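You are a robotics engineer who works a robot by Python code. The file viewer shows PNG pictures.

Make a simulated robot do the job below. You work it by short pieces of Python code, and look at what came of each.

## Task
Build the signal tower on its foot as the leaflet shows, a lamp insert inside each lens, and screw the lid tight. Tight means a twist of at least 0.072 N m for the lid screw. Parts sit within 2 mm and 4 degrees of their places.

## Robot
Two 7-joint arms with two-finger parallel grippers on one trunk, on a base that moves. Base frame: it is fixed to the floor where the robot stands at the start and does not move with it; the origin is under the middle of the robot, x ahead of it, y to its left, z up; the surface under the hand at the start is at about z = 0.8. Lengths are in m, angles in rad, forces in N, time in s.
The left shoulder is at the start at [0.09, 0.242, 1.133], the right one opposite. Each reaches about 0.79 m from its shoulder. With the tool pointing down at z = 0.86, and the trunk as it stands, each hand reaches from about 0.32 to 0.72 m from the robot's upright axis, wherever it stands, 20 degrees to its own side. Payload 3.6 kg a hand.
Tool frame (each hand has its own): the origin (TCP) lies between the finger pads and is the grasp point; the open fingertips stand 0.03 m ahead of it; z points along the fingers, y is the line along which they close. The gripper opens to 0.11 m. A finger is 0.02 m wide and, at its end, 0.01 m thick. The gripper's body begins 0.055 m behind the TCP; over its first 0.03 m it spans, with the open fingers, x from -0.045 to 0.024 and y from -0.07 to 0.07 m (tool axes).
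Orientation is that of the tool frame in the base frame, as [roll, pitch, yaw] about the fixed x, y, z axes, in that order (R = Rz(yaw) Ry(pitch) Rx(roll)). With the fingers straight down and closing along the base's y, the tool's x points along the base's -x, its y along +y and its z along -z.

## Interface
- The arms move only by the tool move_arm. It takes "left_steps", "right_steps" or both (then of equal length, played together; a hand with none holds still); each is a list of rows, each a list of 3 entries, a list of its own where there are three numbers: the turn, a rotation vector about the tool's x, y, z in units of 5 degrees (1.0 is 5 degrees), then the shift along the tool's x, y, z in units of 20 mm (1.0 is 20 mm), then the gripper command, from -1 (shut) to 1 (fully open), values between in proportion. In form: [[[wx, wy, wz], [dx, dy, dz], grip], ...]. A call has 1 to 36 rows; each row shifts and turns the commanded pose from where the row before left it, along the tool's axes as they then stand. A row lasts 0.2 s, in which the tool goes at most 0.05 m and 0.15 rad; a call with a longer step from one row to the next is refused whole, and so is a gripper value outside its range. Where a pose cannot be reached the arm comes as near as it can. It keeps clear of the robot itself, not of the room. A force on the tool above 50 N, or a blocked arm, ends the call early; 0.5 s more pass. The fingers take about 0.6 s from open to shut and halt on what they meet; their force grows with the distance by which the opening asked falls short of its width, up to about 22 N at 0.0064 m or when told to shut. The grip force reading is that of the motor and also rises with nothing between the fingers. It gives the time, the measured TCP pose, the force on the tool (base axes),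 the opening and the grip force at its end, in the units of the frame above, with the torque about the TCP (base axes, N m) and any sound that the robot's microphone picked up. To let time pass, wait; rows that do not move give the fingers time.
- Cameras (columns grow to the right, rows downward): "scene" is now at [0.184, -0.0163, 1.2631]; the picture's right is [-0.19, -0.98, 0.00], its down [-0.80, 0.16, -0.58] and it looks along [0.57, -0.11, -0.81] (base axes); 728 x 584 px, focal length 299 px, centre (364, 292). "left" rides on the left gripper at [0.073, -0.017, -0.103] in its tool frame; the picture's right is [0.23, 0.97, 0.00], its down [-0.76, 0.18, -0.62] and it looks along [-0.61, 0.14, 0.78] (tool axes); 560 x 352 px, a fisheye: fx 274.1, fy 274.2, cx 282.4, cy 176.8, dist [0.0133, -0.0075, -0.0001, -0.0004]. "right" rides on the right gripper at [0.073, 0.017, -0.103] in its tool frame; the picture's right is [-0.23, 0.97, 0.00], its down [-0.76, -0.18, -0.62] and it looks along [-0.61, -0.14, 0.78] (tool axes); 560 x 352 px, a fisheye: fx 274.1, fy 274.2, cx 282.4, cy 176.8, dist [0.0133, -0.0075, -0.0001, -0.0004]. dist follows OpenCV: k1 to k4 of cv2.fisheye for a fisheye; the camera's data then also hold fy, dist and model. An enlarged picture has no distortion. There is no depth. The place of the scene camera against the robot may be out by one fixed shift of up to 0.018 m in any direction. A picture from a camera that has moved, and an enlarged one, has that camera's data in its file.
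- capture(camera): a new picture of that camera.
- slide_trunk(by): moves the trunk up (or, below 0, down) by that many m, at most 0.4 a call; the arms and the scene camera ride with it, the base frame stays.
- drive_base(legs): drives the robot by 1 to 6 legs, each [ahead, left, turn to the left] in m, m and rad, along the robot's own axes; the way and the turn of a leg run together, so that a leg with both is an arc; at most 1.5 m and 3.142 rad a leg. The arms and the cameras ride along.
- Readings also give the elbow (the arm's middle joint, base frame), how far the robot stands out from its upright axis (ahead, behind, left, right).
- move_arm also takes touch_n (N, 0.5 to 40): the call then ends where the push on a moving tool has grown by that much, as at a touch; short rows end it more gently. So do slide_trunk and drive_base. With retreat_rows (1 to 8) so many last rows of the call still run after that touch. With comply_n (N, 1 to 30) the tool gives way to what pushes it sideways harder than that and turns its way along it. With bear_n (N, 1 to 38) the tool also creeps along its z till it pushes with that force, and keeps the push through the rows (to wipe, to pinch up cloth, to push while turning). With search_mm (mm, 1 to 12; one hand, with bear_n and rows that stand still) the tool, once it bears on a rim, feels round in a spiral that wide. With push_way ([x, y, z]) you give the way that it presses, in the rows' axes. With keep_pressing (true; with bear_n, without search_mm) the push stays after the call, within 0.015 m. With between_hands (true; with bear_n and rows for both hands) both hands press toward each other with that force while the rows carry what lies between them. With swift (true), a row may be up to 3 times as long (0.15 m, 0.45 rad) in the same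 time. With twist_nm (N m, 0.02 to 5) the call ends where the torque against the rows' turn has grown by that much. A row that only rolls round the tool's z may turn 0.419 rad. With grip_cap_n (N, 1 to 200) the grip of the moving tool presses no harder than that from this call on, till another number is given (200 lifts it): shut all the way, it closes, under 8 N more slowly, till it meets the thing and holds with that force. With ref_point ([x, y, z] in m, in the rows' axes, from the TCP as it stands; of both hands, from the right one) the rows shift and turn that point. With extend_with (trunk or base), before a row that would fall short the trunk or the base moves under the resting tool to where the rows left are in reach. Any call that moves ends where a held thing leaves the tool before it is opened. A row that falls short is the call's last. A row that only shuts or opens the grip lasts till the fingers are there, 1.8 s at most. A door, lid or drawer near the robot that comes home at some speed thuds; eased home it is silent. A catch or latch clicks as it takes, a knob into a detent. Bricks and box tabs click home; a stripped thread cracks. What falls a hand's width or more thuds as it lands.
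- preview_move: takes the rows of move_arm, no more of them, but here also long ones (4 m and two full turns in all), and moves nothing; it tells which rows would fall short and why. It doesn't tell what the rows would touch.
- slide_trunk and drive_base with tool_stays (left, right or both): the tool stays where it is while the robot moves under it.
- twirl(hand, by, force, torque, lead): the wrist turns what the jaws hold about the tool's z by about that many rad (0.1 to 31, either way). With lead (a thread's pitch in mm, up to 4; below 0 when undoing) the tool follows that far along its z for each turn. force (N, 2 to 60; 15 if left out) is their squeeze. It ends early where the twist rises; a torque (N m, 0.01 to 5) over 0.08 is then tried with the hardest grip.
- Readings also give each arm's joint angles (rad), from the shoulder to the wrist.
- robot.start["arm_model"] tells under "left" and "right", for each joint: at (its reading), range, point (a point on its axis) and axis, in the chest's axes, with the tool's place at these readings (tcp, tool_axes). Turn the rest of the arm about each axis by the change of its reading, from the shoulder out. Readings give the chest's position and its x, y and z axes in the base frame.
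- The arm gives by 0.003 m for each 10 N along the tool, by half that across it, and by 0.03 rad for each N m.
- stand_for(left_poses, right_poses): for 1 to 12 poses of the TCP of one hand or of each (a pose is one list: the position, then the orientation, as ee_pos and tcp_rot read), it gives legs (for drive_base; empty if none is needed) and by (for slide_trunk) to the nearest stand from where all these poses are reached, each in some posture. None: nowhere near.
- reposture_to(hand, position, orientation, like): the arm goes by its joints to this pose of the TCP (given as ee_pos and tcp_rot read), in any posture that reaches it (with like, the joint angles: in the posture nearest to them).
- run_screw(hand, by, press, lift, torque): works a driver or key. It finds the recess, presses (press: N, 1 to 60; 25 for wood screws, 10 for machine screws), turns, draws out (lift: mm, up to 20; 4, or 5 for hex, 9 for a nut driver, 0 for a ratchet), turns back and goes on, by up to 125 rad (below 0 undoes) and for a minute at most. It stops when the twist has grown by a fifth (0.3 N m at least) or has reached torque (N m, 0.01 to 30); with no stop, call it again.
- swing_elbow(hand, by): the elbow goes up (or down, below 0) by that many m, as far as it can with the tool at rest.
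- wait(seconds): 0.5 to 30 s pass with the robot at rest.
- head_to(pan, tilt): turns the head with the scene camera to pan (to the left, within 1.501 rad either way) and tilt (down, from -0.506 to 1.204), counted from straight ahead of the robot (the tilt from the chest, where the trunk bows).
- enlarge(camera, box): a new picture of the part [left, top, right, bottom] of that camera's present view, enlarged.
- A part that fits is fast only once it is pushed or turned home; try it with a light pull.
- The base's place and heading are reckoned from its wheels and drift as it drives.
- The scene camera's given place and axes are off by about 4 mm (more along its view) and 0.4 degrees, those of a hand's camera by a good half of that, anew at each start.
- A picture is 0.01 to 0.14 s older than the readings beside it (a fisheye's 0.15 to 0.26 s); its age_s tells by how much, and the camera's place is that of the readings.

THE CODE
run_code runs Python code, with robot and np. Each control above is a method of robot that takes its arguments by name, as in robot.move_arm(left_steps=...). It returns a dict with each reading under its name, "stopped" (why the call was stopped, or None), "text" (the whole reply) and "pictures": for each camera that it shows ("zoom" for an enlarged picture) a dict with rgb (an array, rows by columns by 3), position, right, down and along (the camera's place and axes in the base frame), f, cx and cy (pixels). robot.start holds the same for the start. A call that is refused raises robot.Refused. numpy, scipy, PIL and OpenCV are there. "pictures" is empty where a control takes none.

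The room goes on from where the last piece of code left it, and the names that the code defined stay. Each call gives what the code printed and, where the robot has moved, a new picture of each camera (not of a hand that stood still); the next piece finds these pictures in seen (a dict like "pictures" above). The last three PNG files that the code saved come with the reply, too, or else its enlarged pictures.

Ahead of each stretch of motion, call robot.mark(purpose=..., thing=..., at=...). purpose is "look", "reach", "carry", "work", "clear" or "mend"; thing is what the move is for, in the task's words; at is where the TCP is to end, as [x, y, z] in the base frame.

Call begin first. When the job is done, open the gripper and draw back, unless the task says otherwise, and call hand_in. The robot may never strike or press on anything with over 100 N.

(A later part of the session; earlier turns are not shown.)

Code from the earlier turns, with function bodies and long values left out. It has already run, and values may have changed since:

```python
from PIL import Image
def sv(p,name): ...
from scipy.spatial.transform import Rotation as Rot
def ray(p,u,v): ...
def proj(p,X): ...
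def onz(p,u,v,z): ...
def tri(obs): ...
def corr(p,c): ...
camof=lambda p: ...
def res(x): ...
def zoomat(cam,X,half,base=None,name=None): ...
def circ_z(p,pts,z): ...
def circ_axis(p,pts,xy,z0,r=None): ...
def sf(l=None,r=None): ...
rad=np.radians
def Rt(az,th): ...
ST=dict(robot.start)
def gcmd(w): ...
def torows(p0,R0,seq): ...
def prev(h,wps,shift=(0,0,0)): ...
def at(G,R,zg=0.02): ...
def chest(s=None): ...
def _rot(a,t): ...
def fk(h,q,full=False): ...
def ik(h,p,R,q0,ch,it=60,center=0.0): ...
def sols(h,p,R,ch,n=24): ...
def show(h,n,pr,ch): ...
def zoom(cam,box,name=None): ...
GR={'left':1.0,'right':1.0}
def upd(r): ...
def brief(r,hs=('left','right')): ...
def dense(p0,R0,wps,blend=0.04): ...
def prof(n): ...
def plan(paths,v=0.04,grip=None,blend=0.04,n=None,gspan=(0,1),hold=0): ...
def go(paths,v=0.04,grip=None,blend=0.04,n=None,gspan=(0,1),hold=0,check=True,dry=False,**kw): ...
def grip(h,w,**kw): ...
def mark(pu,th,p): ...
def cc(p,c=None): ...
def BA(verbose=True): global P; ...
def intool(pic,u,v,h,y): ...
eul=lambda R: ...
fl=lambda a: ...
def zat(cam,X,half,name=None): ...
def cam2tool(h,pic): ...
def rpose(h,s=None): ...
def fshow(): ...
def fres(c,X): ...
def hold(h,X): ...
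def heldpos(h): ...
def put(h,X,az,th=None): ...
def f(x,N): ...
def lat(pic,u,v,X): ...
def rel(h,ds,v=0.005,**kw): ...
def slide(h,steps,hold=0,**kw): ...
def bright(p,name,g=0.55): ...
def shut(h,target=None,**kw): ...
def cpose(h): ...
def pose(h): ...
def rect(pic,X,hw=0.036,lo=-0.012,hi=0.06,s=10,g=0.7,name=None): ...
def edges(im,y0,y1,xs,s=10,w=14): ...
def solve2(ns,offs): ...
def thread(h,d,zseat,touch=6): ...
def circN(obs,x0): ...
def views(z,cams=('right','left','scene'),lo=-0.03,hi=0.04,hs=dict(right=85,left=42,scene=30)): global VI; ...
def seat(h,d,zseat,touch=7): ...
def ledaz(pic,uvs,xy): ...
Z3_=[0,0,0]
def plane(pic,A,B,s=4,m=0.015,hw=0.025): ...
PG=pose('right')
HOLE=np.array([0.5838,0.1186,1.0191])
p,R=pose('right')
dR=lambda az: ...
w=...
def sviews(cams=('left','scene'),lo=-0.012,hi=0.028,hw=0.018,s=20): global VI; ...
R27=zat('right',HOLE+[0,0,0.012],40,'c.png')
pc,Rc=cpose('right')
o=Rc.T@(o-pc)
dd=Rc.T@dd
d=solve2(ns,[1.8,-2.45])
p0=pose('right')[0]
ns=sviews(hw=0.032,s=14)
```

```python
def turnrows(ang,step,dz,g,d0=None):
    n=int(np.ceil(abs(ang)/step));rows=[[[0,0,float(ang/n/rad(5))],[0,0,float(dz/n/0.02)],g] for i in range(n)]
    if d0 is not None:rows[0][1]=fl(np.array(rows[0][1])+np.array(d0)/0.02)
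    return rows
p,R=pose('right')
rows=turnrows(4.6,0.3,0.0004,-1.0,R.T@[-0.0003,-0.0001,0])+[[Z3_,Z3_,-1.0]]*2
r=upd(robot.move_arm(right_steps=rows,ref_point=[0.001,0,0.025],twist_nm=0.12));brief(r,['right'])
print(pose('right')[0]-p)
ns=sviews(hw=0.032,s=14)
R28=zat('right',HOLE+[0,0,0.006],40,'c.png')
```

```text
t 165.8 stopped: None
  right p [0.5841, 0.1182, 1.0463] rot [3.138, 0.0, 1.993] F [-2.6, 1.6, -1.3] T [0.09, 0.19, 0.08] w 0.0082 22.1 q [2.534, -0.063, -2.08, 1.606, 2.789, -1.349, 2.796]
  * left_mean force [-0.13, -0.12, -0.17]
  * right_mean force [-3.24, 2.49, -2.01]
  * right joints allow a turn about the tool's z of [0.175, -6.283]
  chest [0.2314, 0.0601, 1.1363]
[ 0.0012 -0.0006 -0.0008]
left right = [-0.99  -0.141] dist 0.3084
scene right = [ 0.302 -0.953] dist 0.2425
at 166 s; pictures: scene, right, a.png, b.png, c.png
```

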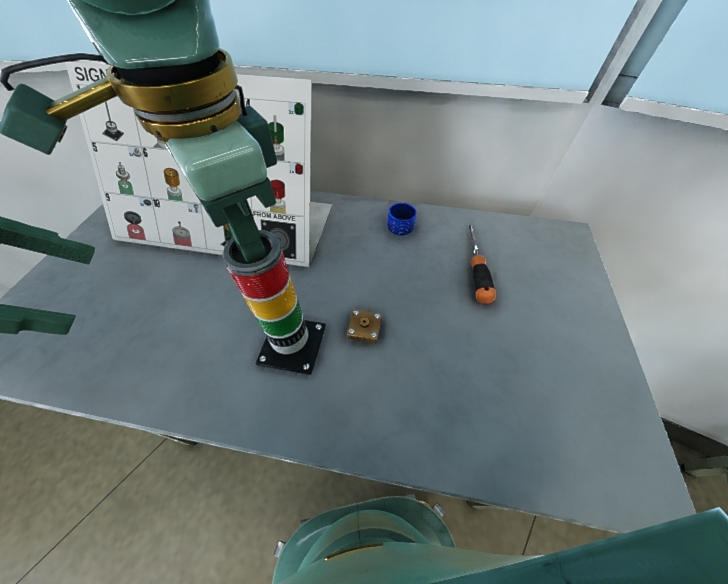

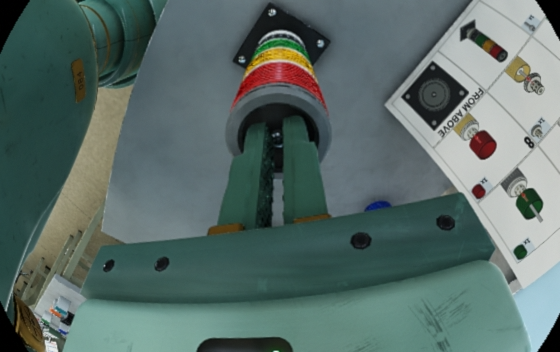

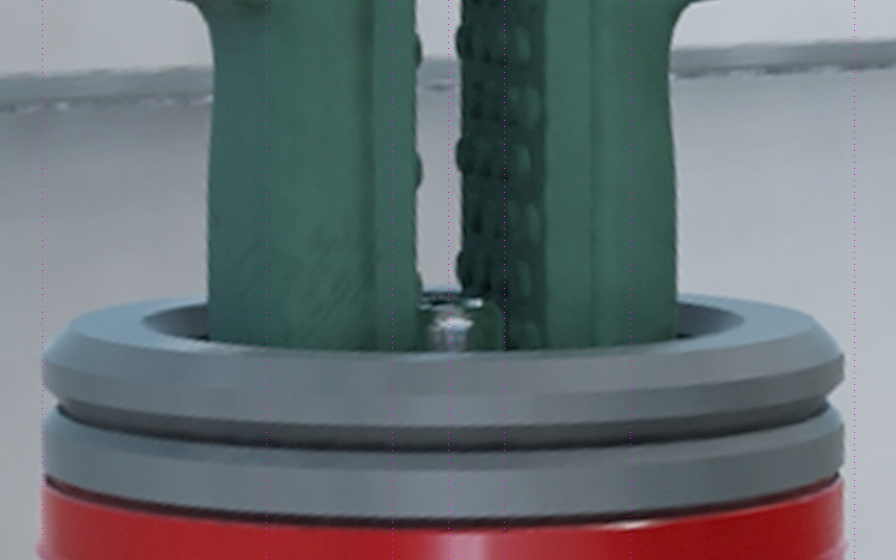

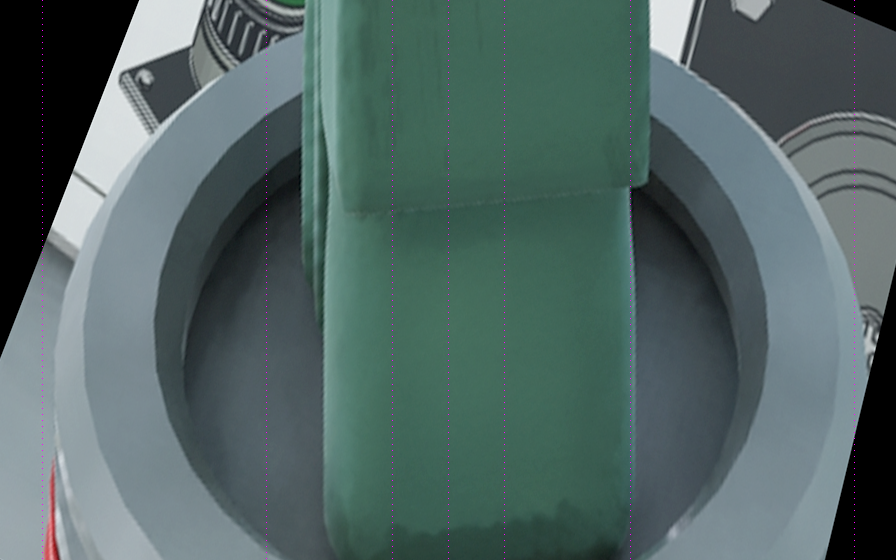

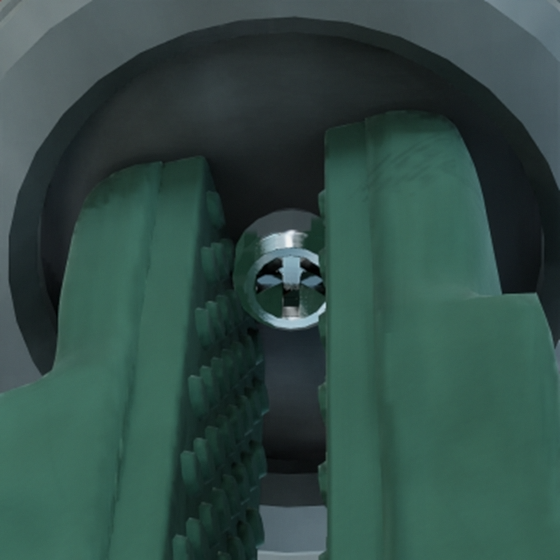

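```python
def windback(ang,d,w=0.0128,rise2=0.0):
    p,R=pose('right');g=gcmd(w)
    rows=[[Z3_,Z3_,g],[Z3_,fl(R.T@np.array(d)/0.02),g]]+turnrows(-ang,0.4,-rise2,g)+[[Z3_,Z3_,g]]*2
    r=upd(robot.move_arm(right_steps=rows));GR['right']=g;brief(r,['right']);print(pose('right')[0]-p);return r
r=windback(5.2,[-0.0009,0.0013,0.0017])
ns=sviews(hw=0.032,s=14)
R28=zat('right',HOLE+[0,0,0.006],40,'c.png')
pc,Rc=cpose('right');print(proj(cc(R28),[pc+Rc@[0,0,z] for z in(0.023,0.024,0.025,0.026)]))
```

```text
t 170.8 stopped: None
  right p [0.5853, 0.1185, 1.05] rot [3.137, 0.0, 0.917] F [0.3, -0.5, -1.2] T [0.01, 0.02, 0.01] w 0.013 0.1 q [1.798, 0.009, -1.258, 1.6, 2.527, -2.414, -1.539]
  * left_mean force [0.18, 0.34, -0.39]
  * right_mean force [-0.06, -0.03, -0.02]
  * right joints allow a turn about the tool's z of [5.411, -1.745]
  chest [0.2317, 0.0599, 1.1363]
[0.0011 0.0004 0.0025]
left right = [-0.99 -0.14] dist 0.3080
scene right = [ 0.303 -0.953] dist 0.2423
[[299.4235 286.6325]
 [299.5314 279.7941]
 [299.6382 273.029 ]
 [299.7438 266.3362]]
at 171 s; pictures: scene, right, a.png, b.png, c.png
```

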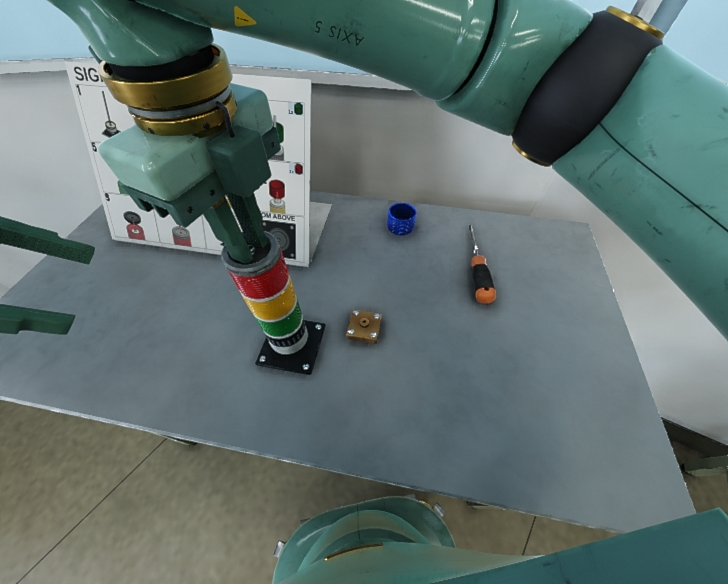

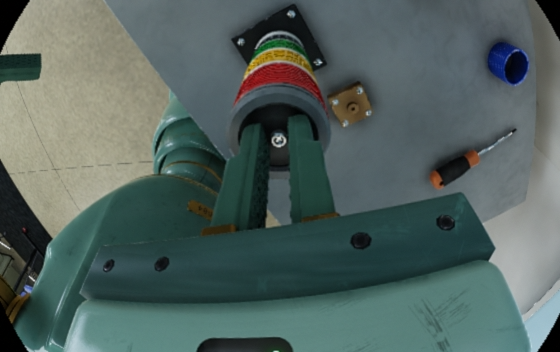

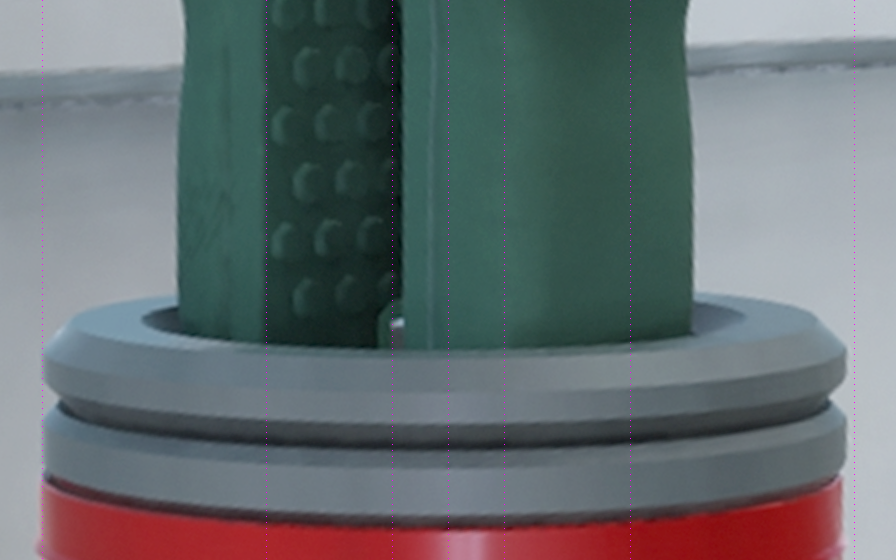

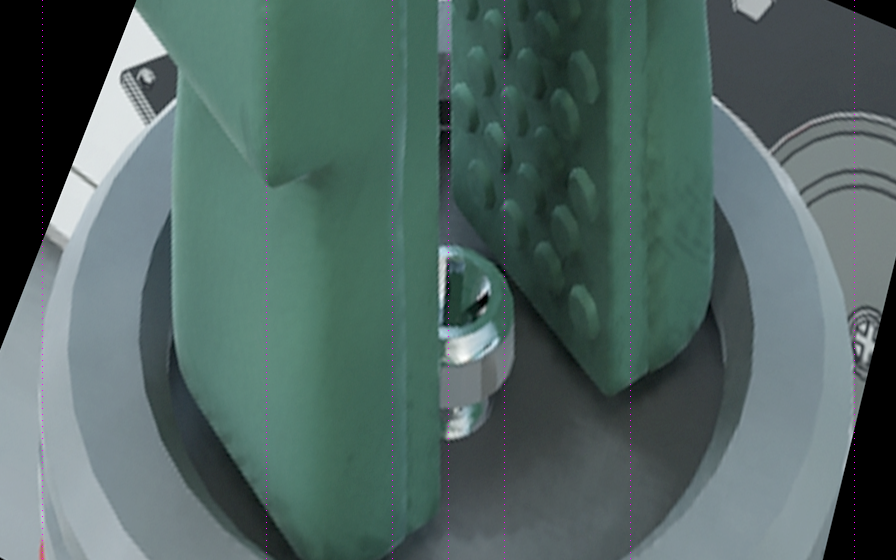

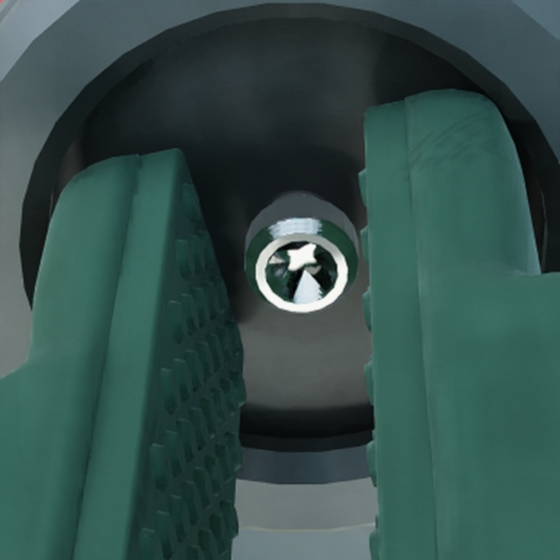

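```python
def stroke(ang,d=(0,0,0),tw=0.09,step=0.35,lead=0.0008):
    p,R=pose('right')
    if np.linalg.norm(d)>0:shut('right',p+np.array(d))
    else:shut('right')
    if not 0.006<ST['right_grip_width']<0.0105:print('bad grip');return
    r=upd(robot.move_arm(right_steps=turnrows(ang,step,lead*ang/2/np.pi,-1.0)+[[Z3_,Z3_,-1.0]]*2,twist_nm=tw));brief(r,['right']);print(pose('right')[0]-p);return r
def look():
    global ns,R28
    ns=sviews(hw=0.032,s=14,lo=-0.008,hi=0.034);R28=zat('right',HOLE+[0,0,0.006],40,'c.png')
    pc,Rc=cpose('right');print(proj(cc(R28),[pc+Rc@[0,0,z] for z in(0.024,0.025,0.026)]))
r=stroke(5.0,[-0.0004,-0.0004,-0.0003]);look()
```

```text
t 172.1 stopped: None
  right p [0.5853, 0.1185, 1.0504] rot [3.137, -0.002, 0.915] F [1.4, 1.5, 1.2] T [0.09, -0.06, 0.0] w 0.0082 21.6 q [1.799, 0.009, -1.258, 1.602, 2.527, -2.414, -1.536]
  * left_mean force [-0.04, 0.07, 0.16]
  * right_mean force [0.34, -0.13, -0.02]
  * right joints allow a turn about the tool's z of [5.411, -1.745]
  chest [0.2319, 0.06, 1.1363]
t 175.6 stopped: None
  right p [0.5851, 0.1187, 1.0496] rot [-3.14, 0.013, 2.196] F [2.0, -0.5, -0.4] T [-0.02, -0.07, 0.01] w 0.0082 22.5 q [2.494, -0.047, -2.026, 1.6, 2.745, -1.41, 2.663]
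  * left_mean force [-0.15, 0.34, 0.23]
  * right_mean force [2.2, -0.46, 0.1]
  * right joints allow a turn about the tool's z of [0.349, -6.283]
  chest [0.232, 0.0597, 1.1363]
[-0.0004  0.0001 -0.0006]
left right = [-0.99  -0.139] dist 0.3078
scene right = [ 0.304 -0.953] dist 0.2421
[[292.5189 301.1159]
 [292.625  294.3614]
 [292.7299 287.6789]]
at 176 s; pictures: scene, right, a.png, b.png, c.png
```

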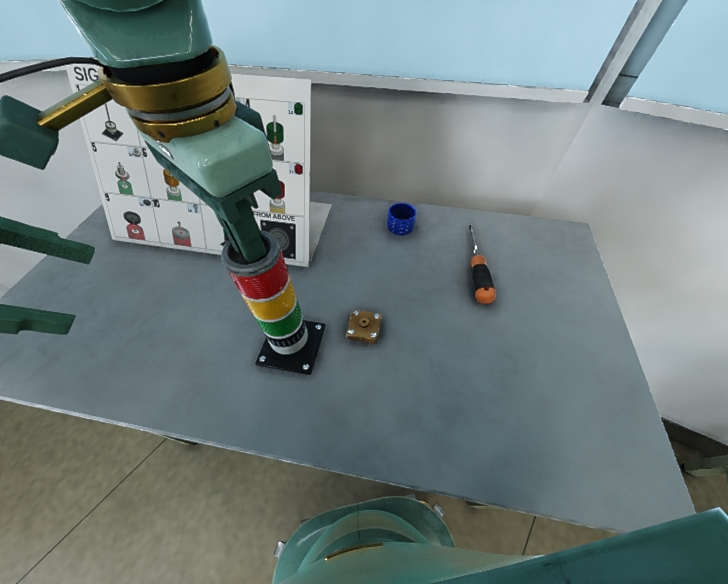

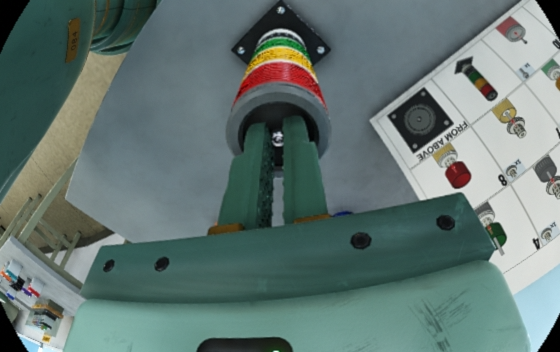

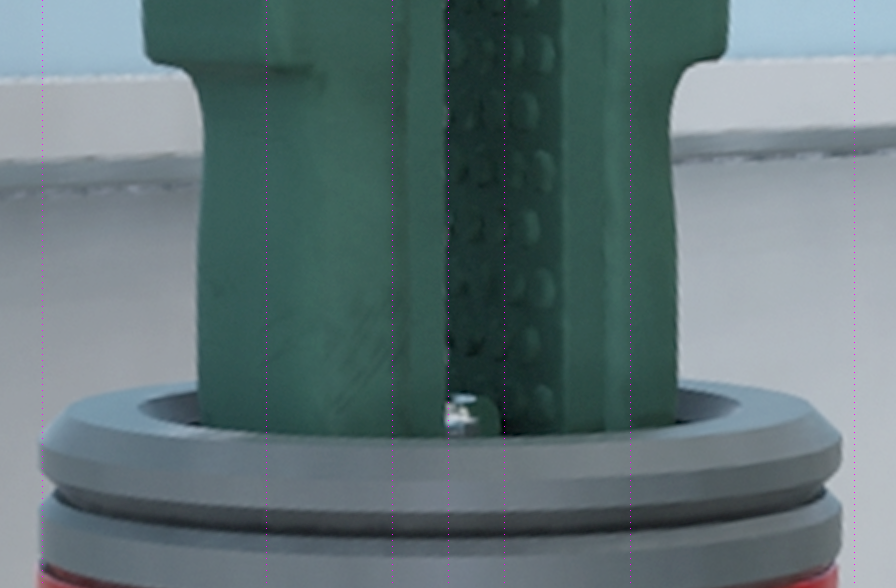

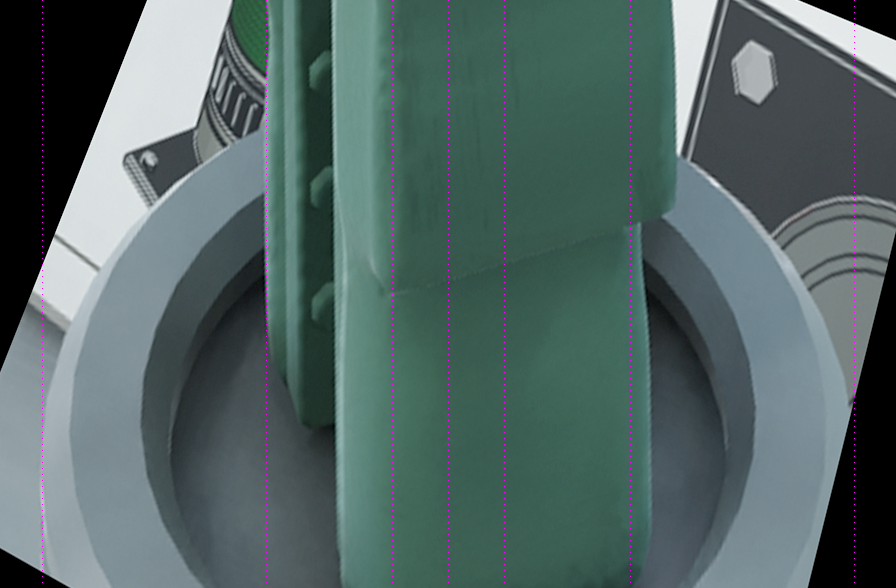

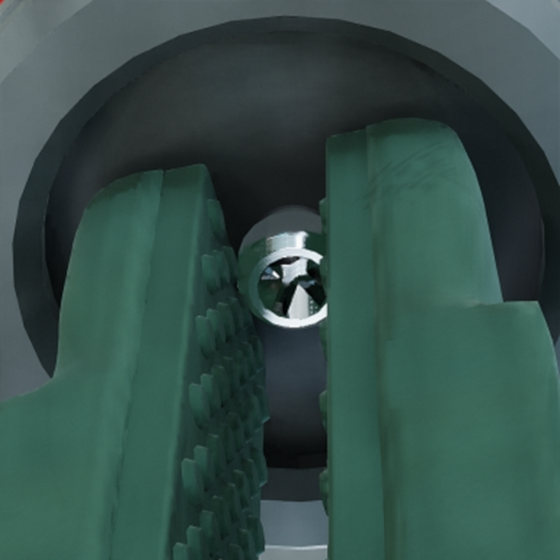

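```python
r=windback(5.0,[0.0002,0,0.0])
ns=sviews(('scene',),hw=0.032,s=14,lo=-0.008,hi=0.034);sv(VI['scene'][1],'d.png')
r=stroke(5.0);look()
Image.open('d.png').save('b.png')
```

```text
t 179.6 stopped: None
  right p [0.5846, 0.119, 1.049] rot [3.138, 0.003, 0.917] F [0.2, -0.4, 1.2] T [0.0, 0.01, -0.01] w 0.0131 0.3 q [1.815, 0.014, -1.278, 1.597, 2.52, -2.379, -1.562]
  * left_mean force [0.0, -0.24, -0.02]
  * right_mean force [0.16, 0.35, -0.21]
  * right joints allow a turn about the tool's z of [5.411, -1.745]
  chest [0.2317, 0.0626, 1.1369]
[-0.0005 -0.0003  0.    ]
scene right = [ 0.303 -0.953] dist 0.2420
t 180.2 stopped: None
  right p [0.5842, 0.1192, 1.0491] rot [3.139, 0.002, 0.911] F [0.5, -1.0, 1.9] T [-0.03, -0.04, 0.0] w 0.0081 21.7 q [1.815, 0.012, -1.278, 1.595, 2.522, -2.379, -1.562]
  * left_mean force [0.04, -0.27, -0.07]
  * right_mean force [0.09, -0.45, 0.76]
  * right joints allow a turn about the tool's z of [5.411, -1.745]
  chest [0.2315, 0.0625, 1.1369]
t 183.7 stopped: None
  right p [0.5848, 0.1181, 1.0484] rot [-3.139, 0.009, 2.197] F [-1.7, 0.2, -1.2] T [-0.01, 0.02, -0.01] w 0.0081 21.9 q [2.499, -0.052, -2.039, 1.597, 2.754, -1.4, 2.648]
  * left_mean force [-0.16, -0.12, -0.42]
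  * right_mean force [-1.44, -0.47, -0.04]
  * right joints allow a turn about the tool's z of [0.349, -6.283]
  chest [0.2311, 0.0617, 1.1367]
[ 0.0001 -0.0002 -0.0012]
left right = [-0.99 -0.14] dist 0.3079
scene right = [ 0.303 -0.953] dist 0.2426
[[285.0201 293.7141]
 [285.1269 286.9494]
 [285.2325 280.2568]]
at 184 s; pictures: scene, a.png, c.png, b.png
```

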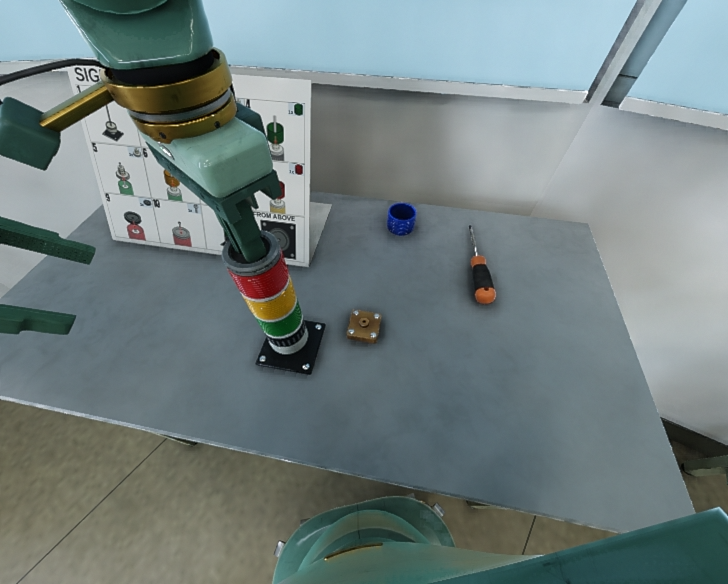

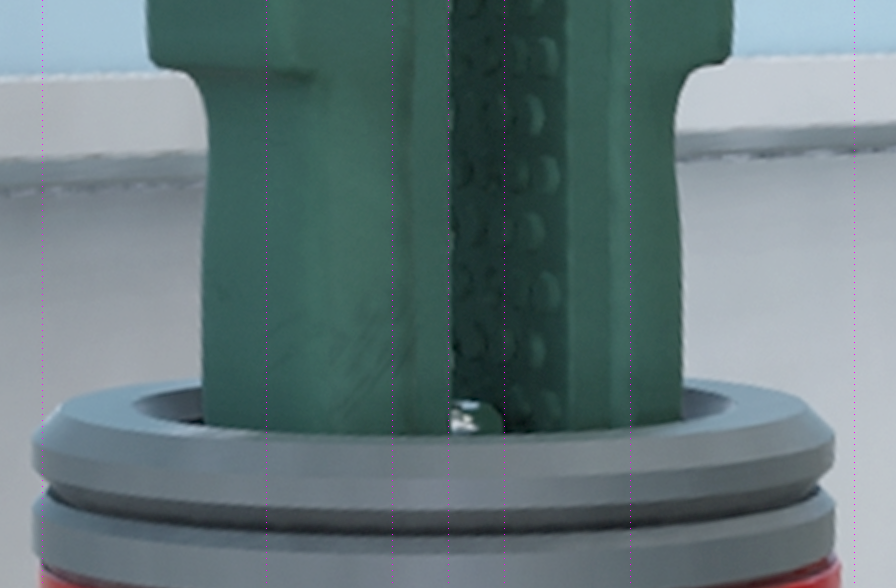

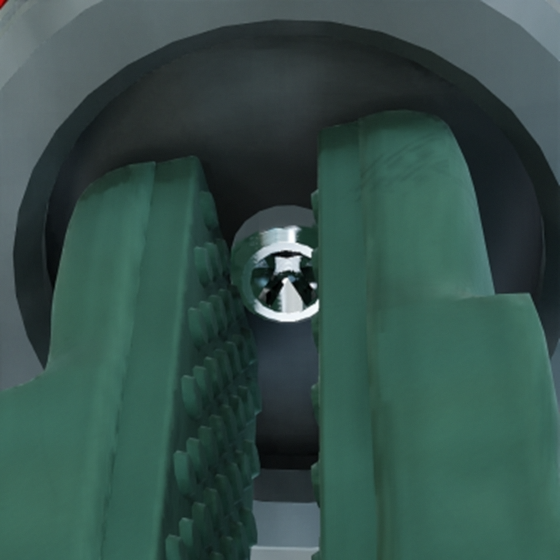

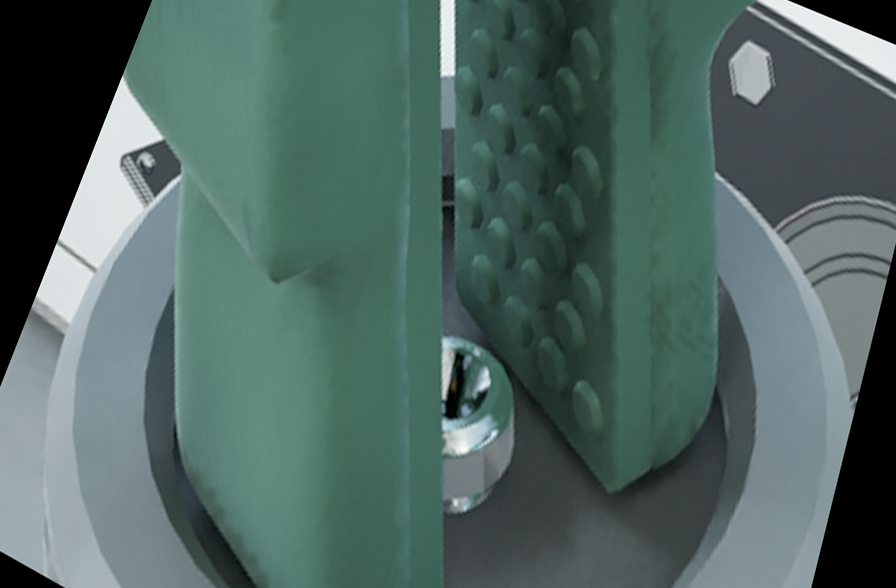

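```python
for i in range(2):
    r=windback(5.0,[-0.0001,0,0.0004])
    if r['stopped']:break
    ns=sviews(('scene',),hw=0.032,s=14,lo=-0.008,hi=0.034);sv(VI['scene'][1],'d.png')
    r=stroke(5.0,tw=0.08)
    if r is None or r['stopped']:break
look();Image.open('d.png').save('b.png')
```

```text
t 187.7 stopped: None
  right p [0.5843, 0.1171, 1.0491] rot [3.133, 0.0, 0.914] F [-0.5, -0.6, 0.0] T [0.01, 0.04, 0.0] w 0.0136 0.1 q [1.794, 0.009, -1.258, 1.604, 2.527, -2.421, -1.529]
  * left_mean force [0.13, -0.21, -0.11]
  * right_mean force [-0.25, -0.14, -0.43]
  * right joints allow a turn about the tool's z of [5.411, -1.745]
  chest [0.231, 0.0617, 1.137]
[ 0.0001 -0.0006  0.0017]
scene right = [ 0.303 -0.953] dist 0.2427
t 188.3 stopped: None
  right p [0.5845, 0.1173, 1.0492] rot [3.133, 0.0, 0.914] F [-2.1, -0.3, 0.1] T [-0.03, 0.05, 0.0] w 0.0074 21.8 q [1.796, 0.007, -1.258, 1.6, 2.529, -2.421, -1.529]
  * left_mean force [0.25, 0.21, 0.08]
  * right_mean force [-0.62, -0.12, 0.04]
  * right joints allow a turn about the tool's z of [5.411, -1.745]
  chest [0.231, 0.0618, 1.137]
t 191.8 stopped: None
  right p [0.584, 0.1177, 1.05] rot [-3.141, 0.003, 2.193] F [1.4, -1.0, 1.7] T [-0.05, -0.06, 0.0] w 0.0073 21.8 q [2.498, -0.047, -2.035, 1.6, 2.754, -1.4, 2.649]
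  * left_mean force [0.06, 0.02, 0.15]
  * right_mean force [1.39, -0.78, 2.03]
  * right joints allow a turn about the tool's z of [0.349, -6.283]
  chest [0.2314, 0.0616, 1.1365]
[-0.0002  0.0011  0.    ]
t 195.8 stopped: None
  right p [0.5839, 0.1179, 1.0505] rot [3.135, 0.001, 0.918] F [0.3, -0.4, -0.7] T [0.0, 0.02, 0.01] w 0.0125 0.0 q [1.796, 0.007, -1.251, 1.6, 2.536, -2.429, -1.525]
  * left_mean force [-0.14, 0.35, -0.07]
  * right_mean force [-0.22, 0.1, 0.0]
  * right joints allow a turn about the tool's z of [5.411, -1.745]
  chest [0.232, 0.0607, 1.136]
[-0.0001 -0.0006  0.0005]
scene right = [ 0.304 -0.953] dist 0.2418
t 196.4 stopped: None
  right p [0.5839, 0.118, 1.0505] rot [3.137, 0.004, 0.918] F [-1.2, 0.1, 0.0] T [0.02, 0.04, -0.01] w 0.0078 22.1 q [1.796, 0.005, -1.251, 1.597, 2.538, -2.429, -1.527]
  * left_mean force [-0.05, 0.09, -0.12]
  * right_mean force [-0.45, -0.43, 0.54]
  * right joints allow a turn about the tool's z of [5.411, -1.745]
  chest [0.2317, 0.0606, 1.136]
t 199.9 stopped: None
  right p [0.5837, 0.1181, 1.0497] rot [3.139, 0.006, 2.195] F [1.3, 0.9, -0.4] T [0.0, -0.03, 0.0] w 0.0072 22.4 q [2.491, -0.04, -2.023, 1.606, 2.738, -1.407, 2.665]
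  * left_mean force [0.47, -0.19, -0.18]
  * right_mean force [1.98, 1.77, 0.1]
  * right joints allow a turn about the tool's z of [0.349, -6.283]
  chest [0.2322, 0.0613, 1.1375]
[-0.0004  0.0009 -0.0008]
left right = [-0.99  -0.139] dist 0.3084
scene right = [ 0.302 -0.953] dist 0.2419
[[292.4112 286.7593]
 [292.5177 279.9949]
 [292.6229 273.3026]]
at 200 s; pictures: scene, a.png, c.png, b.png
```

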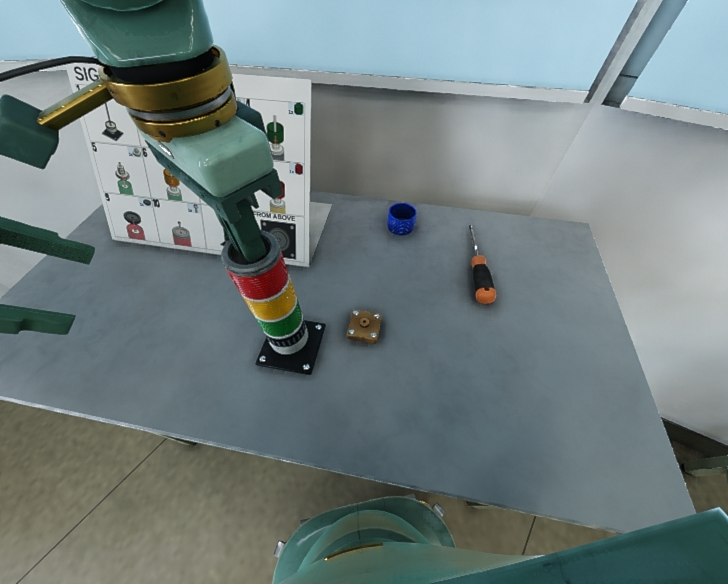

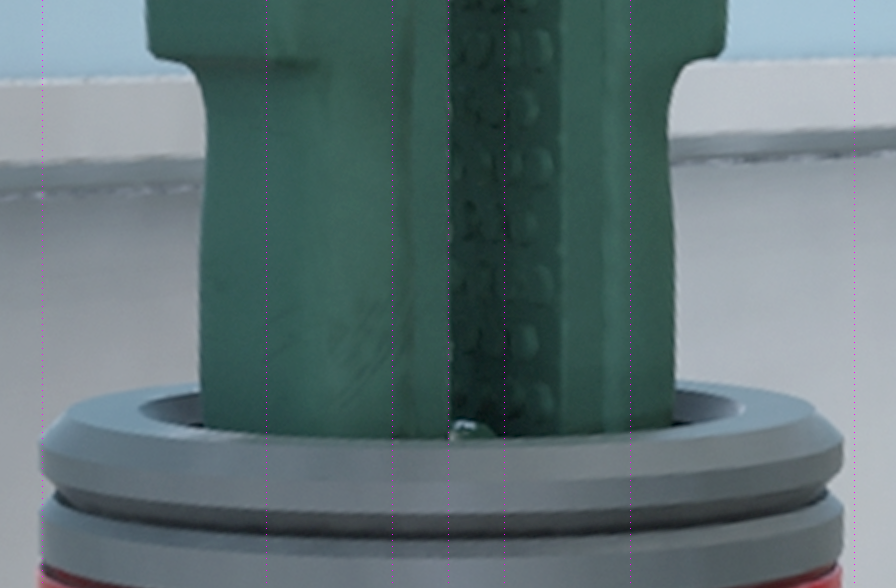

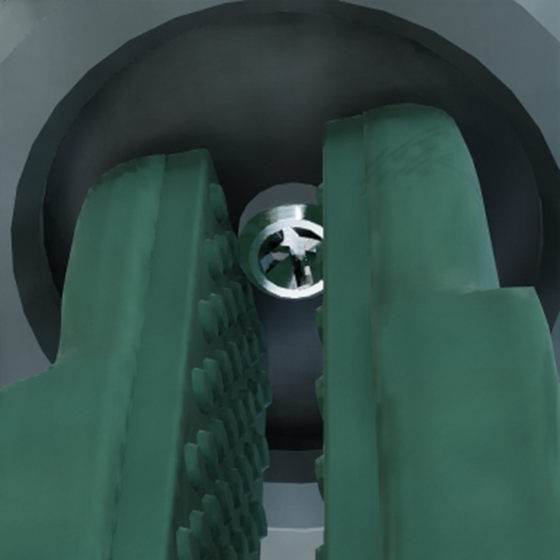

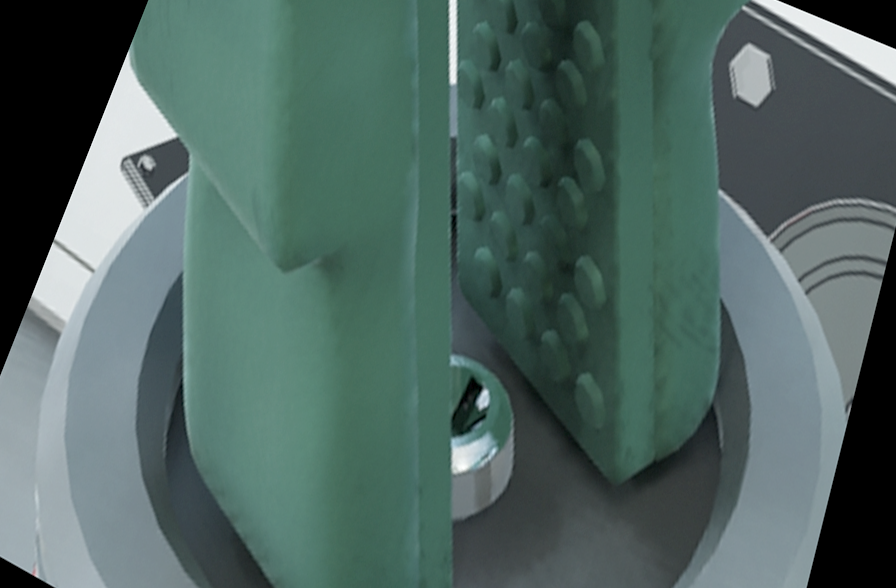

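```python
r=windback(5.0,[0.0002,0.0002,-0.0011])
ns=sviews(('scene',),hw=0.032,s=14,lo=-0.008,hi=0.034);sv(VI['scene'][1],'d.png')
if not r['stopped']:r=stroke(5.0,tw=0.08,lead=0.0006)
look();Image.open('d.png').save('b.png')
```

```text
t 203.9 stopped: None
  right p [0.5841, 0.1195, 1.0492] rot [3.136, 0.0, 0.919] F [-0.6, -0.3, -0.3] T [0.01, 0.02, -0.01] w 0.0127 0.0 q [1.812, 0.012, -1.274, 1.604, 2.52, -2.382, -1.559]
  * left_mean force [-0.19, -0.01, -0.19]
  * right_mean force [0.2, -0.11, 0.04]
  * right joints allow a turn about the tool's z of [5.411, -1.745]
  chest [0.2326, 0.0621, 1.1362]
[ 0.0003 -0.0001 -0.0004]
scene right = [ 0.304 -0.953] dist 0.2419
t 204.5 stopped: None
  right p [0.585, 0.1184, 1.0486] rot [3.136, 0.0, 0.919] F [1.2, -0.4, 0.0] T [-0.01, -0.01, 0.02] w 0.0075 21.9 q [1.812, 0.014, -1.274, 1.604, 2.52, -2.384, -1.559]
  * left_mean force [-0.22, 0.26, -0.35]
  * right_mean force [0.36, -0.09, -0.17]
  * right joints allow a turn about the tool's z of [5.411, -1.745]
  chest [0.2327, 0.0621, 1.1362]
t 208.1 stopped: None
  right p [0.5837, 0.1183, 1.0495] rot [-3.141, 0.007, 2.196] F [1.0, -1.5, 0.1] T [-0.06, 0.01, 0.04] w 0.0075 21.8 q [2.503, -0.052, -2.044, 1.6, 2.759, -1.395, 2.641]
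  * left_mean force [-0.15, -0.05, 0.01]
  * right_mean force [1.86, -1.32, -0.04]
  * right joints allow a turn about the tool's z of [0.349, -6.283]
  chest [0.2316, 0.0611, 1.1368]
[ 0.0002 -0.0007 -0.0003]
left right = [-0.99  -0.139] dist 0.3078
scene right = [ 0.304 -0.953] dist 0.2423
[[299.5885 301.141 ]
 [299.6949 294.3864]
 [299.8001 287.7039]]
at 208 s; pictures: scene, a.png, c.png, b.png
```

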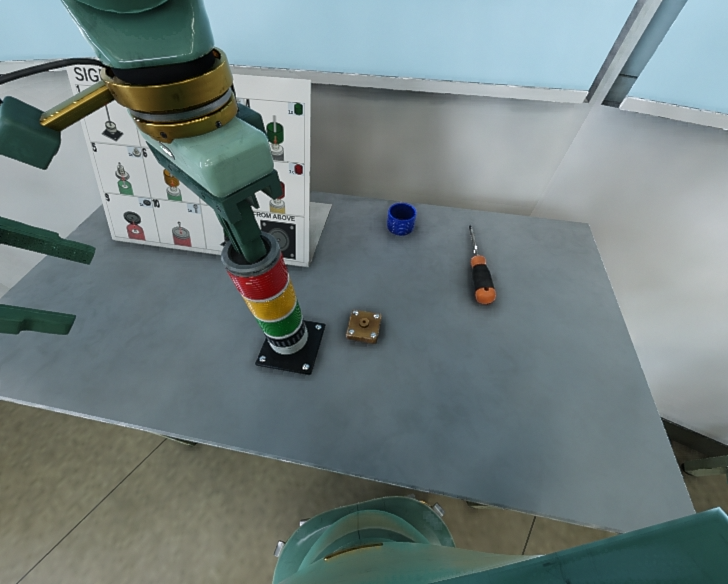

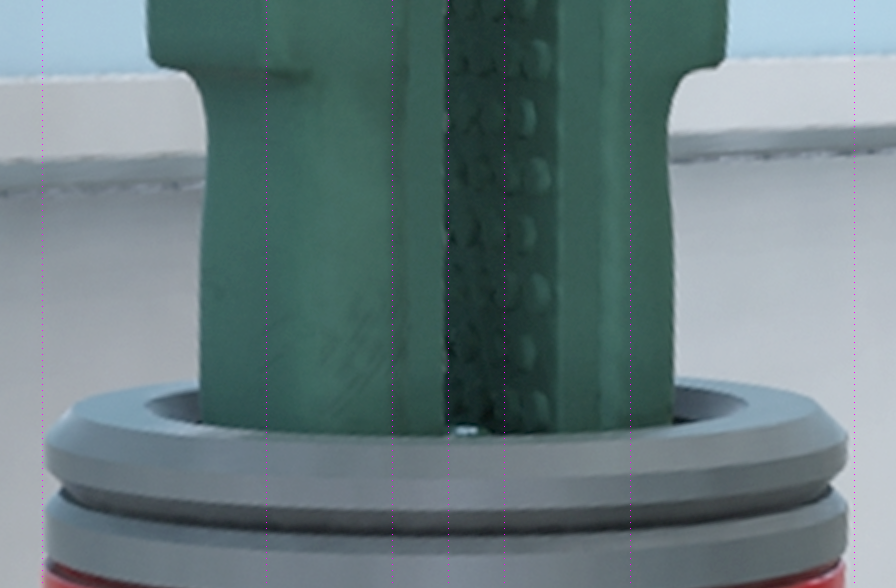

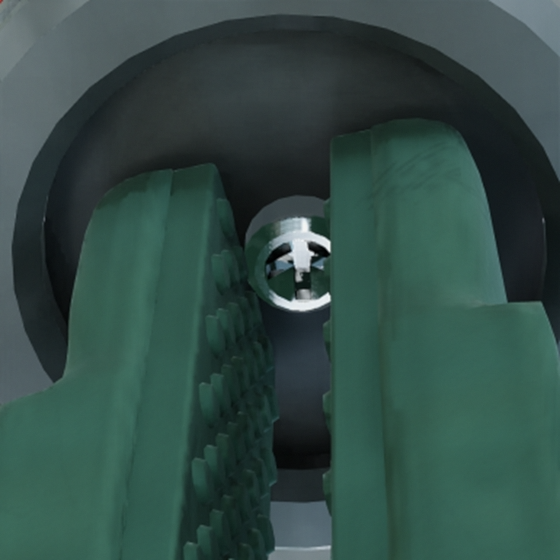

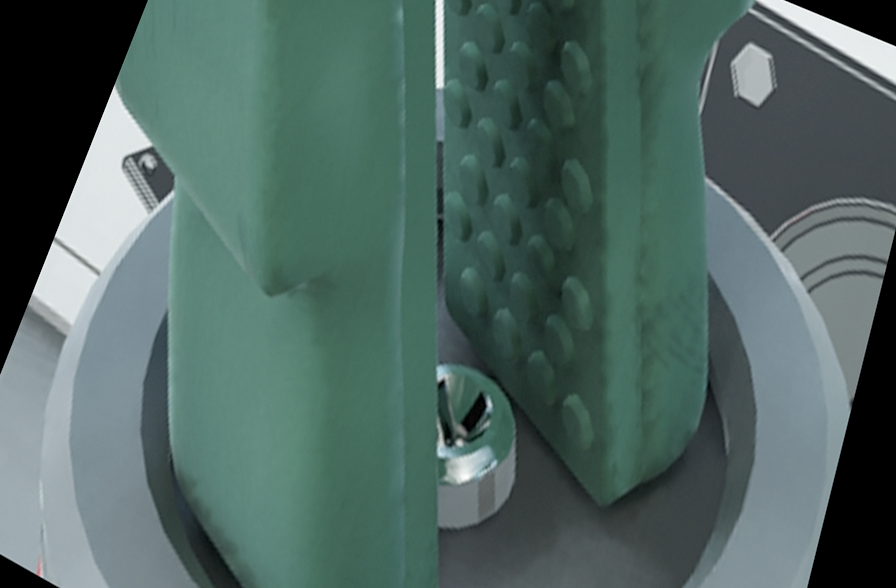

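```python
r=windback(5.0,[0.0002,-0.0005,-0.0002])
ns=sviews(('left',),hw=0.032,s=14,lo=-0.008,hi=0.034);sv(VI['left'][1],'d.png');p=pose('right')[0]
r=slide('right',[[0,0,-0.0004]]*9,touch_n=3)
print(pose('right')[0]-p)
ns=sviews(hw=0.032,s=14,lo=-0.008,hi=0.034)
```

```text
t 212.6 stopped: None
  right p [0.5839, 0.1174, 1.049] rot [3.134, -0.001, 0.919] F [1.0, -0.4, 0.3] T [0.04, -0.01, -0.05] w 0.0126 0.1 q [1.796, 0.01, -1.257, 1.604, 2.525, -2.416, -1.536]
  * left_mean force [0.0, -0.13, -0.31]
  * right_mean force [0.3, -0.1, 0.22]
  * right joints allow a turn about the tool's z of [5.411, -1.745]
  chest [0.2324, 0.0619, 1.1358]
[ 0.0001 -0.0005  0.0002]
left right = [-0.99 -0.14] dist 0.3080
t 214.7 stopped: stopped in row 8 (right hand): the force on the tool changed by as much as was asked; the commanded pose now lies on the row's line, as far along as the tool got
  right p [0.5846, 0.1181, 1.0482] rot [3.136, -0.001, 0.919] F [-0.6, -0.3, 0.2] T [0.01, 0.05, -0.03] w 0.0126 0.0 q [1.791, 0.01, -1.257, 1.604, 2.522, -2.414, -1.538]
  * right joints allow a turn about the tool's z of [5.411, -1.745]
  * stopped in row 8 (right hand) the force on the tool changed by as much as was asked; the commanded pose now lies on the row's line, as far along as the tool got
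  chest [0.2323, 0.0618, 1.1358]
[ 0.0003  0.001  -0.0014]
left right = [-0.99 -0.14] dist 0.3080
scene right = [ 0.303 -0.953] dist 0.2423
at 215 s; pictures: scene, right, d.png, a.png, b.png
```

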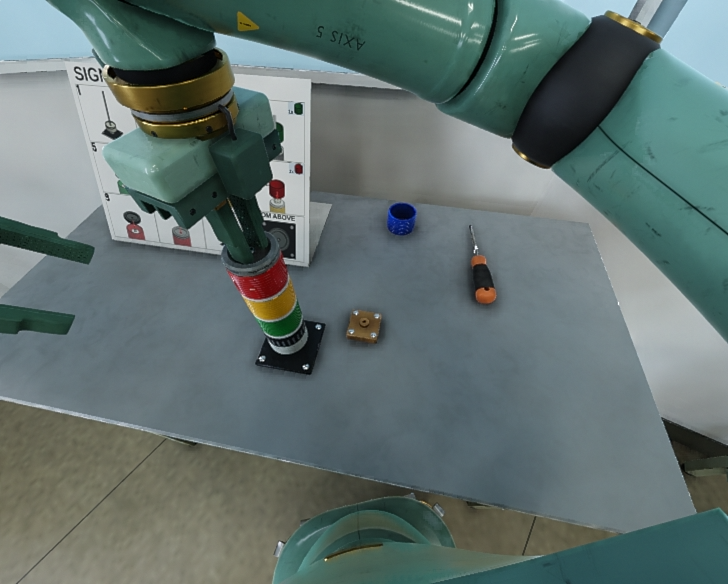

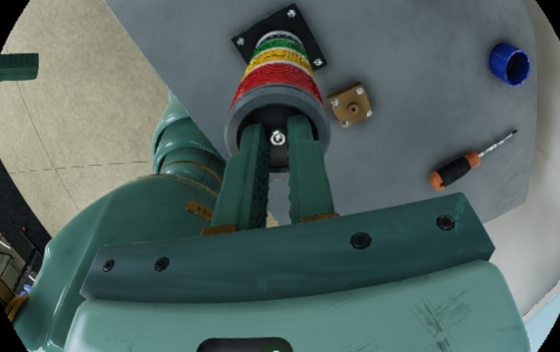

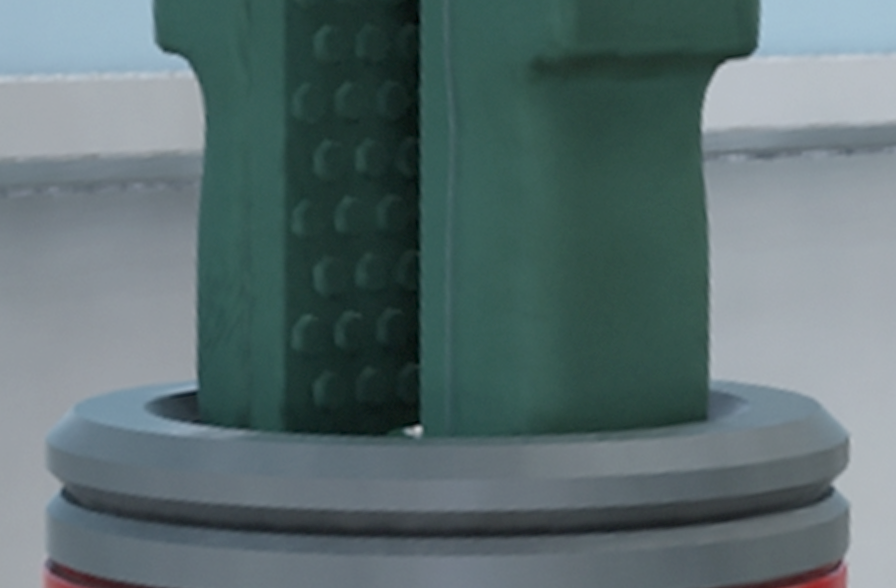

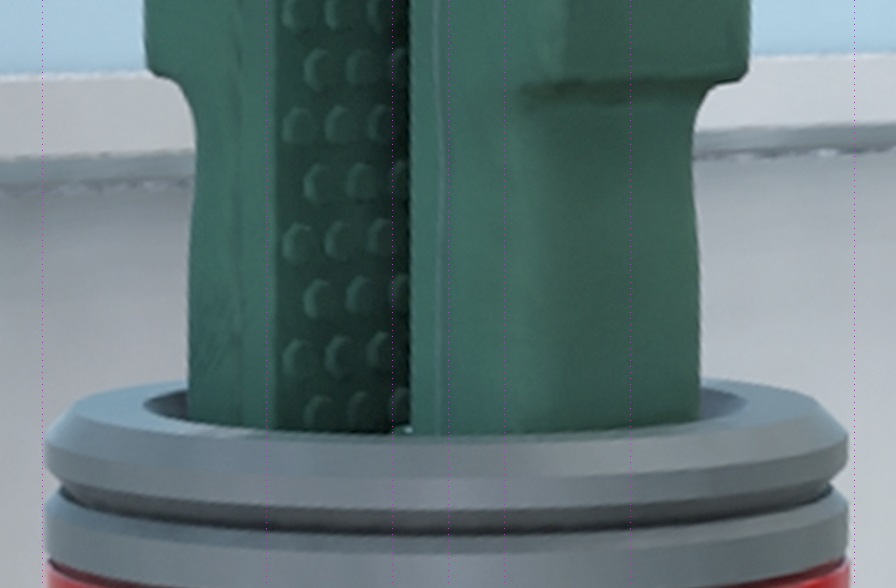

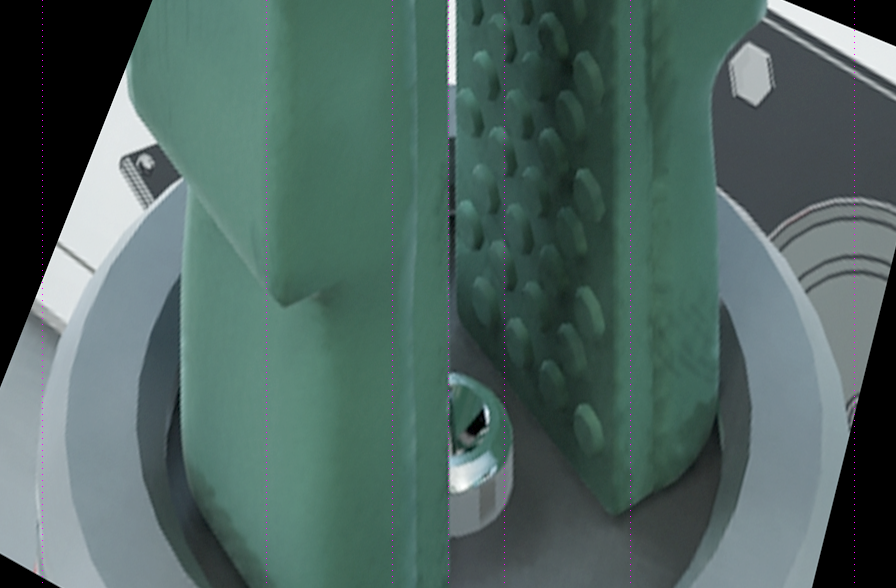

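```python
r=stroke(3.6,[0,0.0002,0.0006],tw=0.10,step=0.12,lead=0.0)
look()
```

```text
t 215.5 stopped: None
  right p [0.5841, 0.1188, 1.0474] rot [3.14, 0.0, 0.917] F [0.3, 2.6, 1.1] T [0.02, 0.03, 0.03] w 0.0079 22.2 q [1.792, 0.01, -1.257, 1.602, 2.524, -2.414, -1.539]
  * left_mean force [-0.03, -0.1, 0.25]
  * right_mean force [-1.11, 1.34, 0.33]
  * right joints allow a turn about the tool's z of [5.411, -1.745]
  chest [0.2322, 0.0622, 1.1359]
t 225.0 stopped: None
  right p [0.5839, 0.1187, 1.0475] rot [-3.132, -0.001, -2.68] F [-0.7, -0.1, 1.7] T [-0.03, 0.02, -0.04] w 0.008 21.7 q [2.405, -0.009, -1.93, 1.597, 2.669, -1.51, 1.36]
  * left_mean force [-0.22, 0.38, 0.1]
  * right_mean force [-1.79, -0.14, 1.89]
  * right joints allow a turn about the tool's z of [1.745, -5.411]
  chest [0.2323, 0.0618, 1.1356]
[-0.001   0.0002  0.0004]
left right = [-0.99  -0.141] dist 0.3080
scene right = [ 0.304 -0.953] dist 0.2423
[[278.1732 293.678 ]
 [278.2798 286.9129]
 [278.3852 280.2201]]
at 225 s; pictures: scene, right, a.png, b.png, c.png
```

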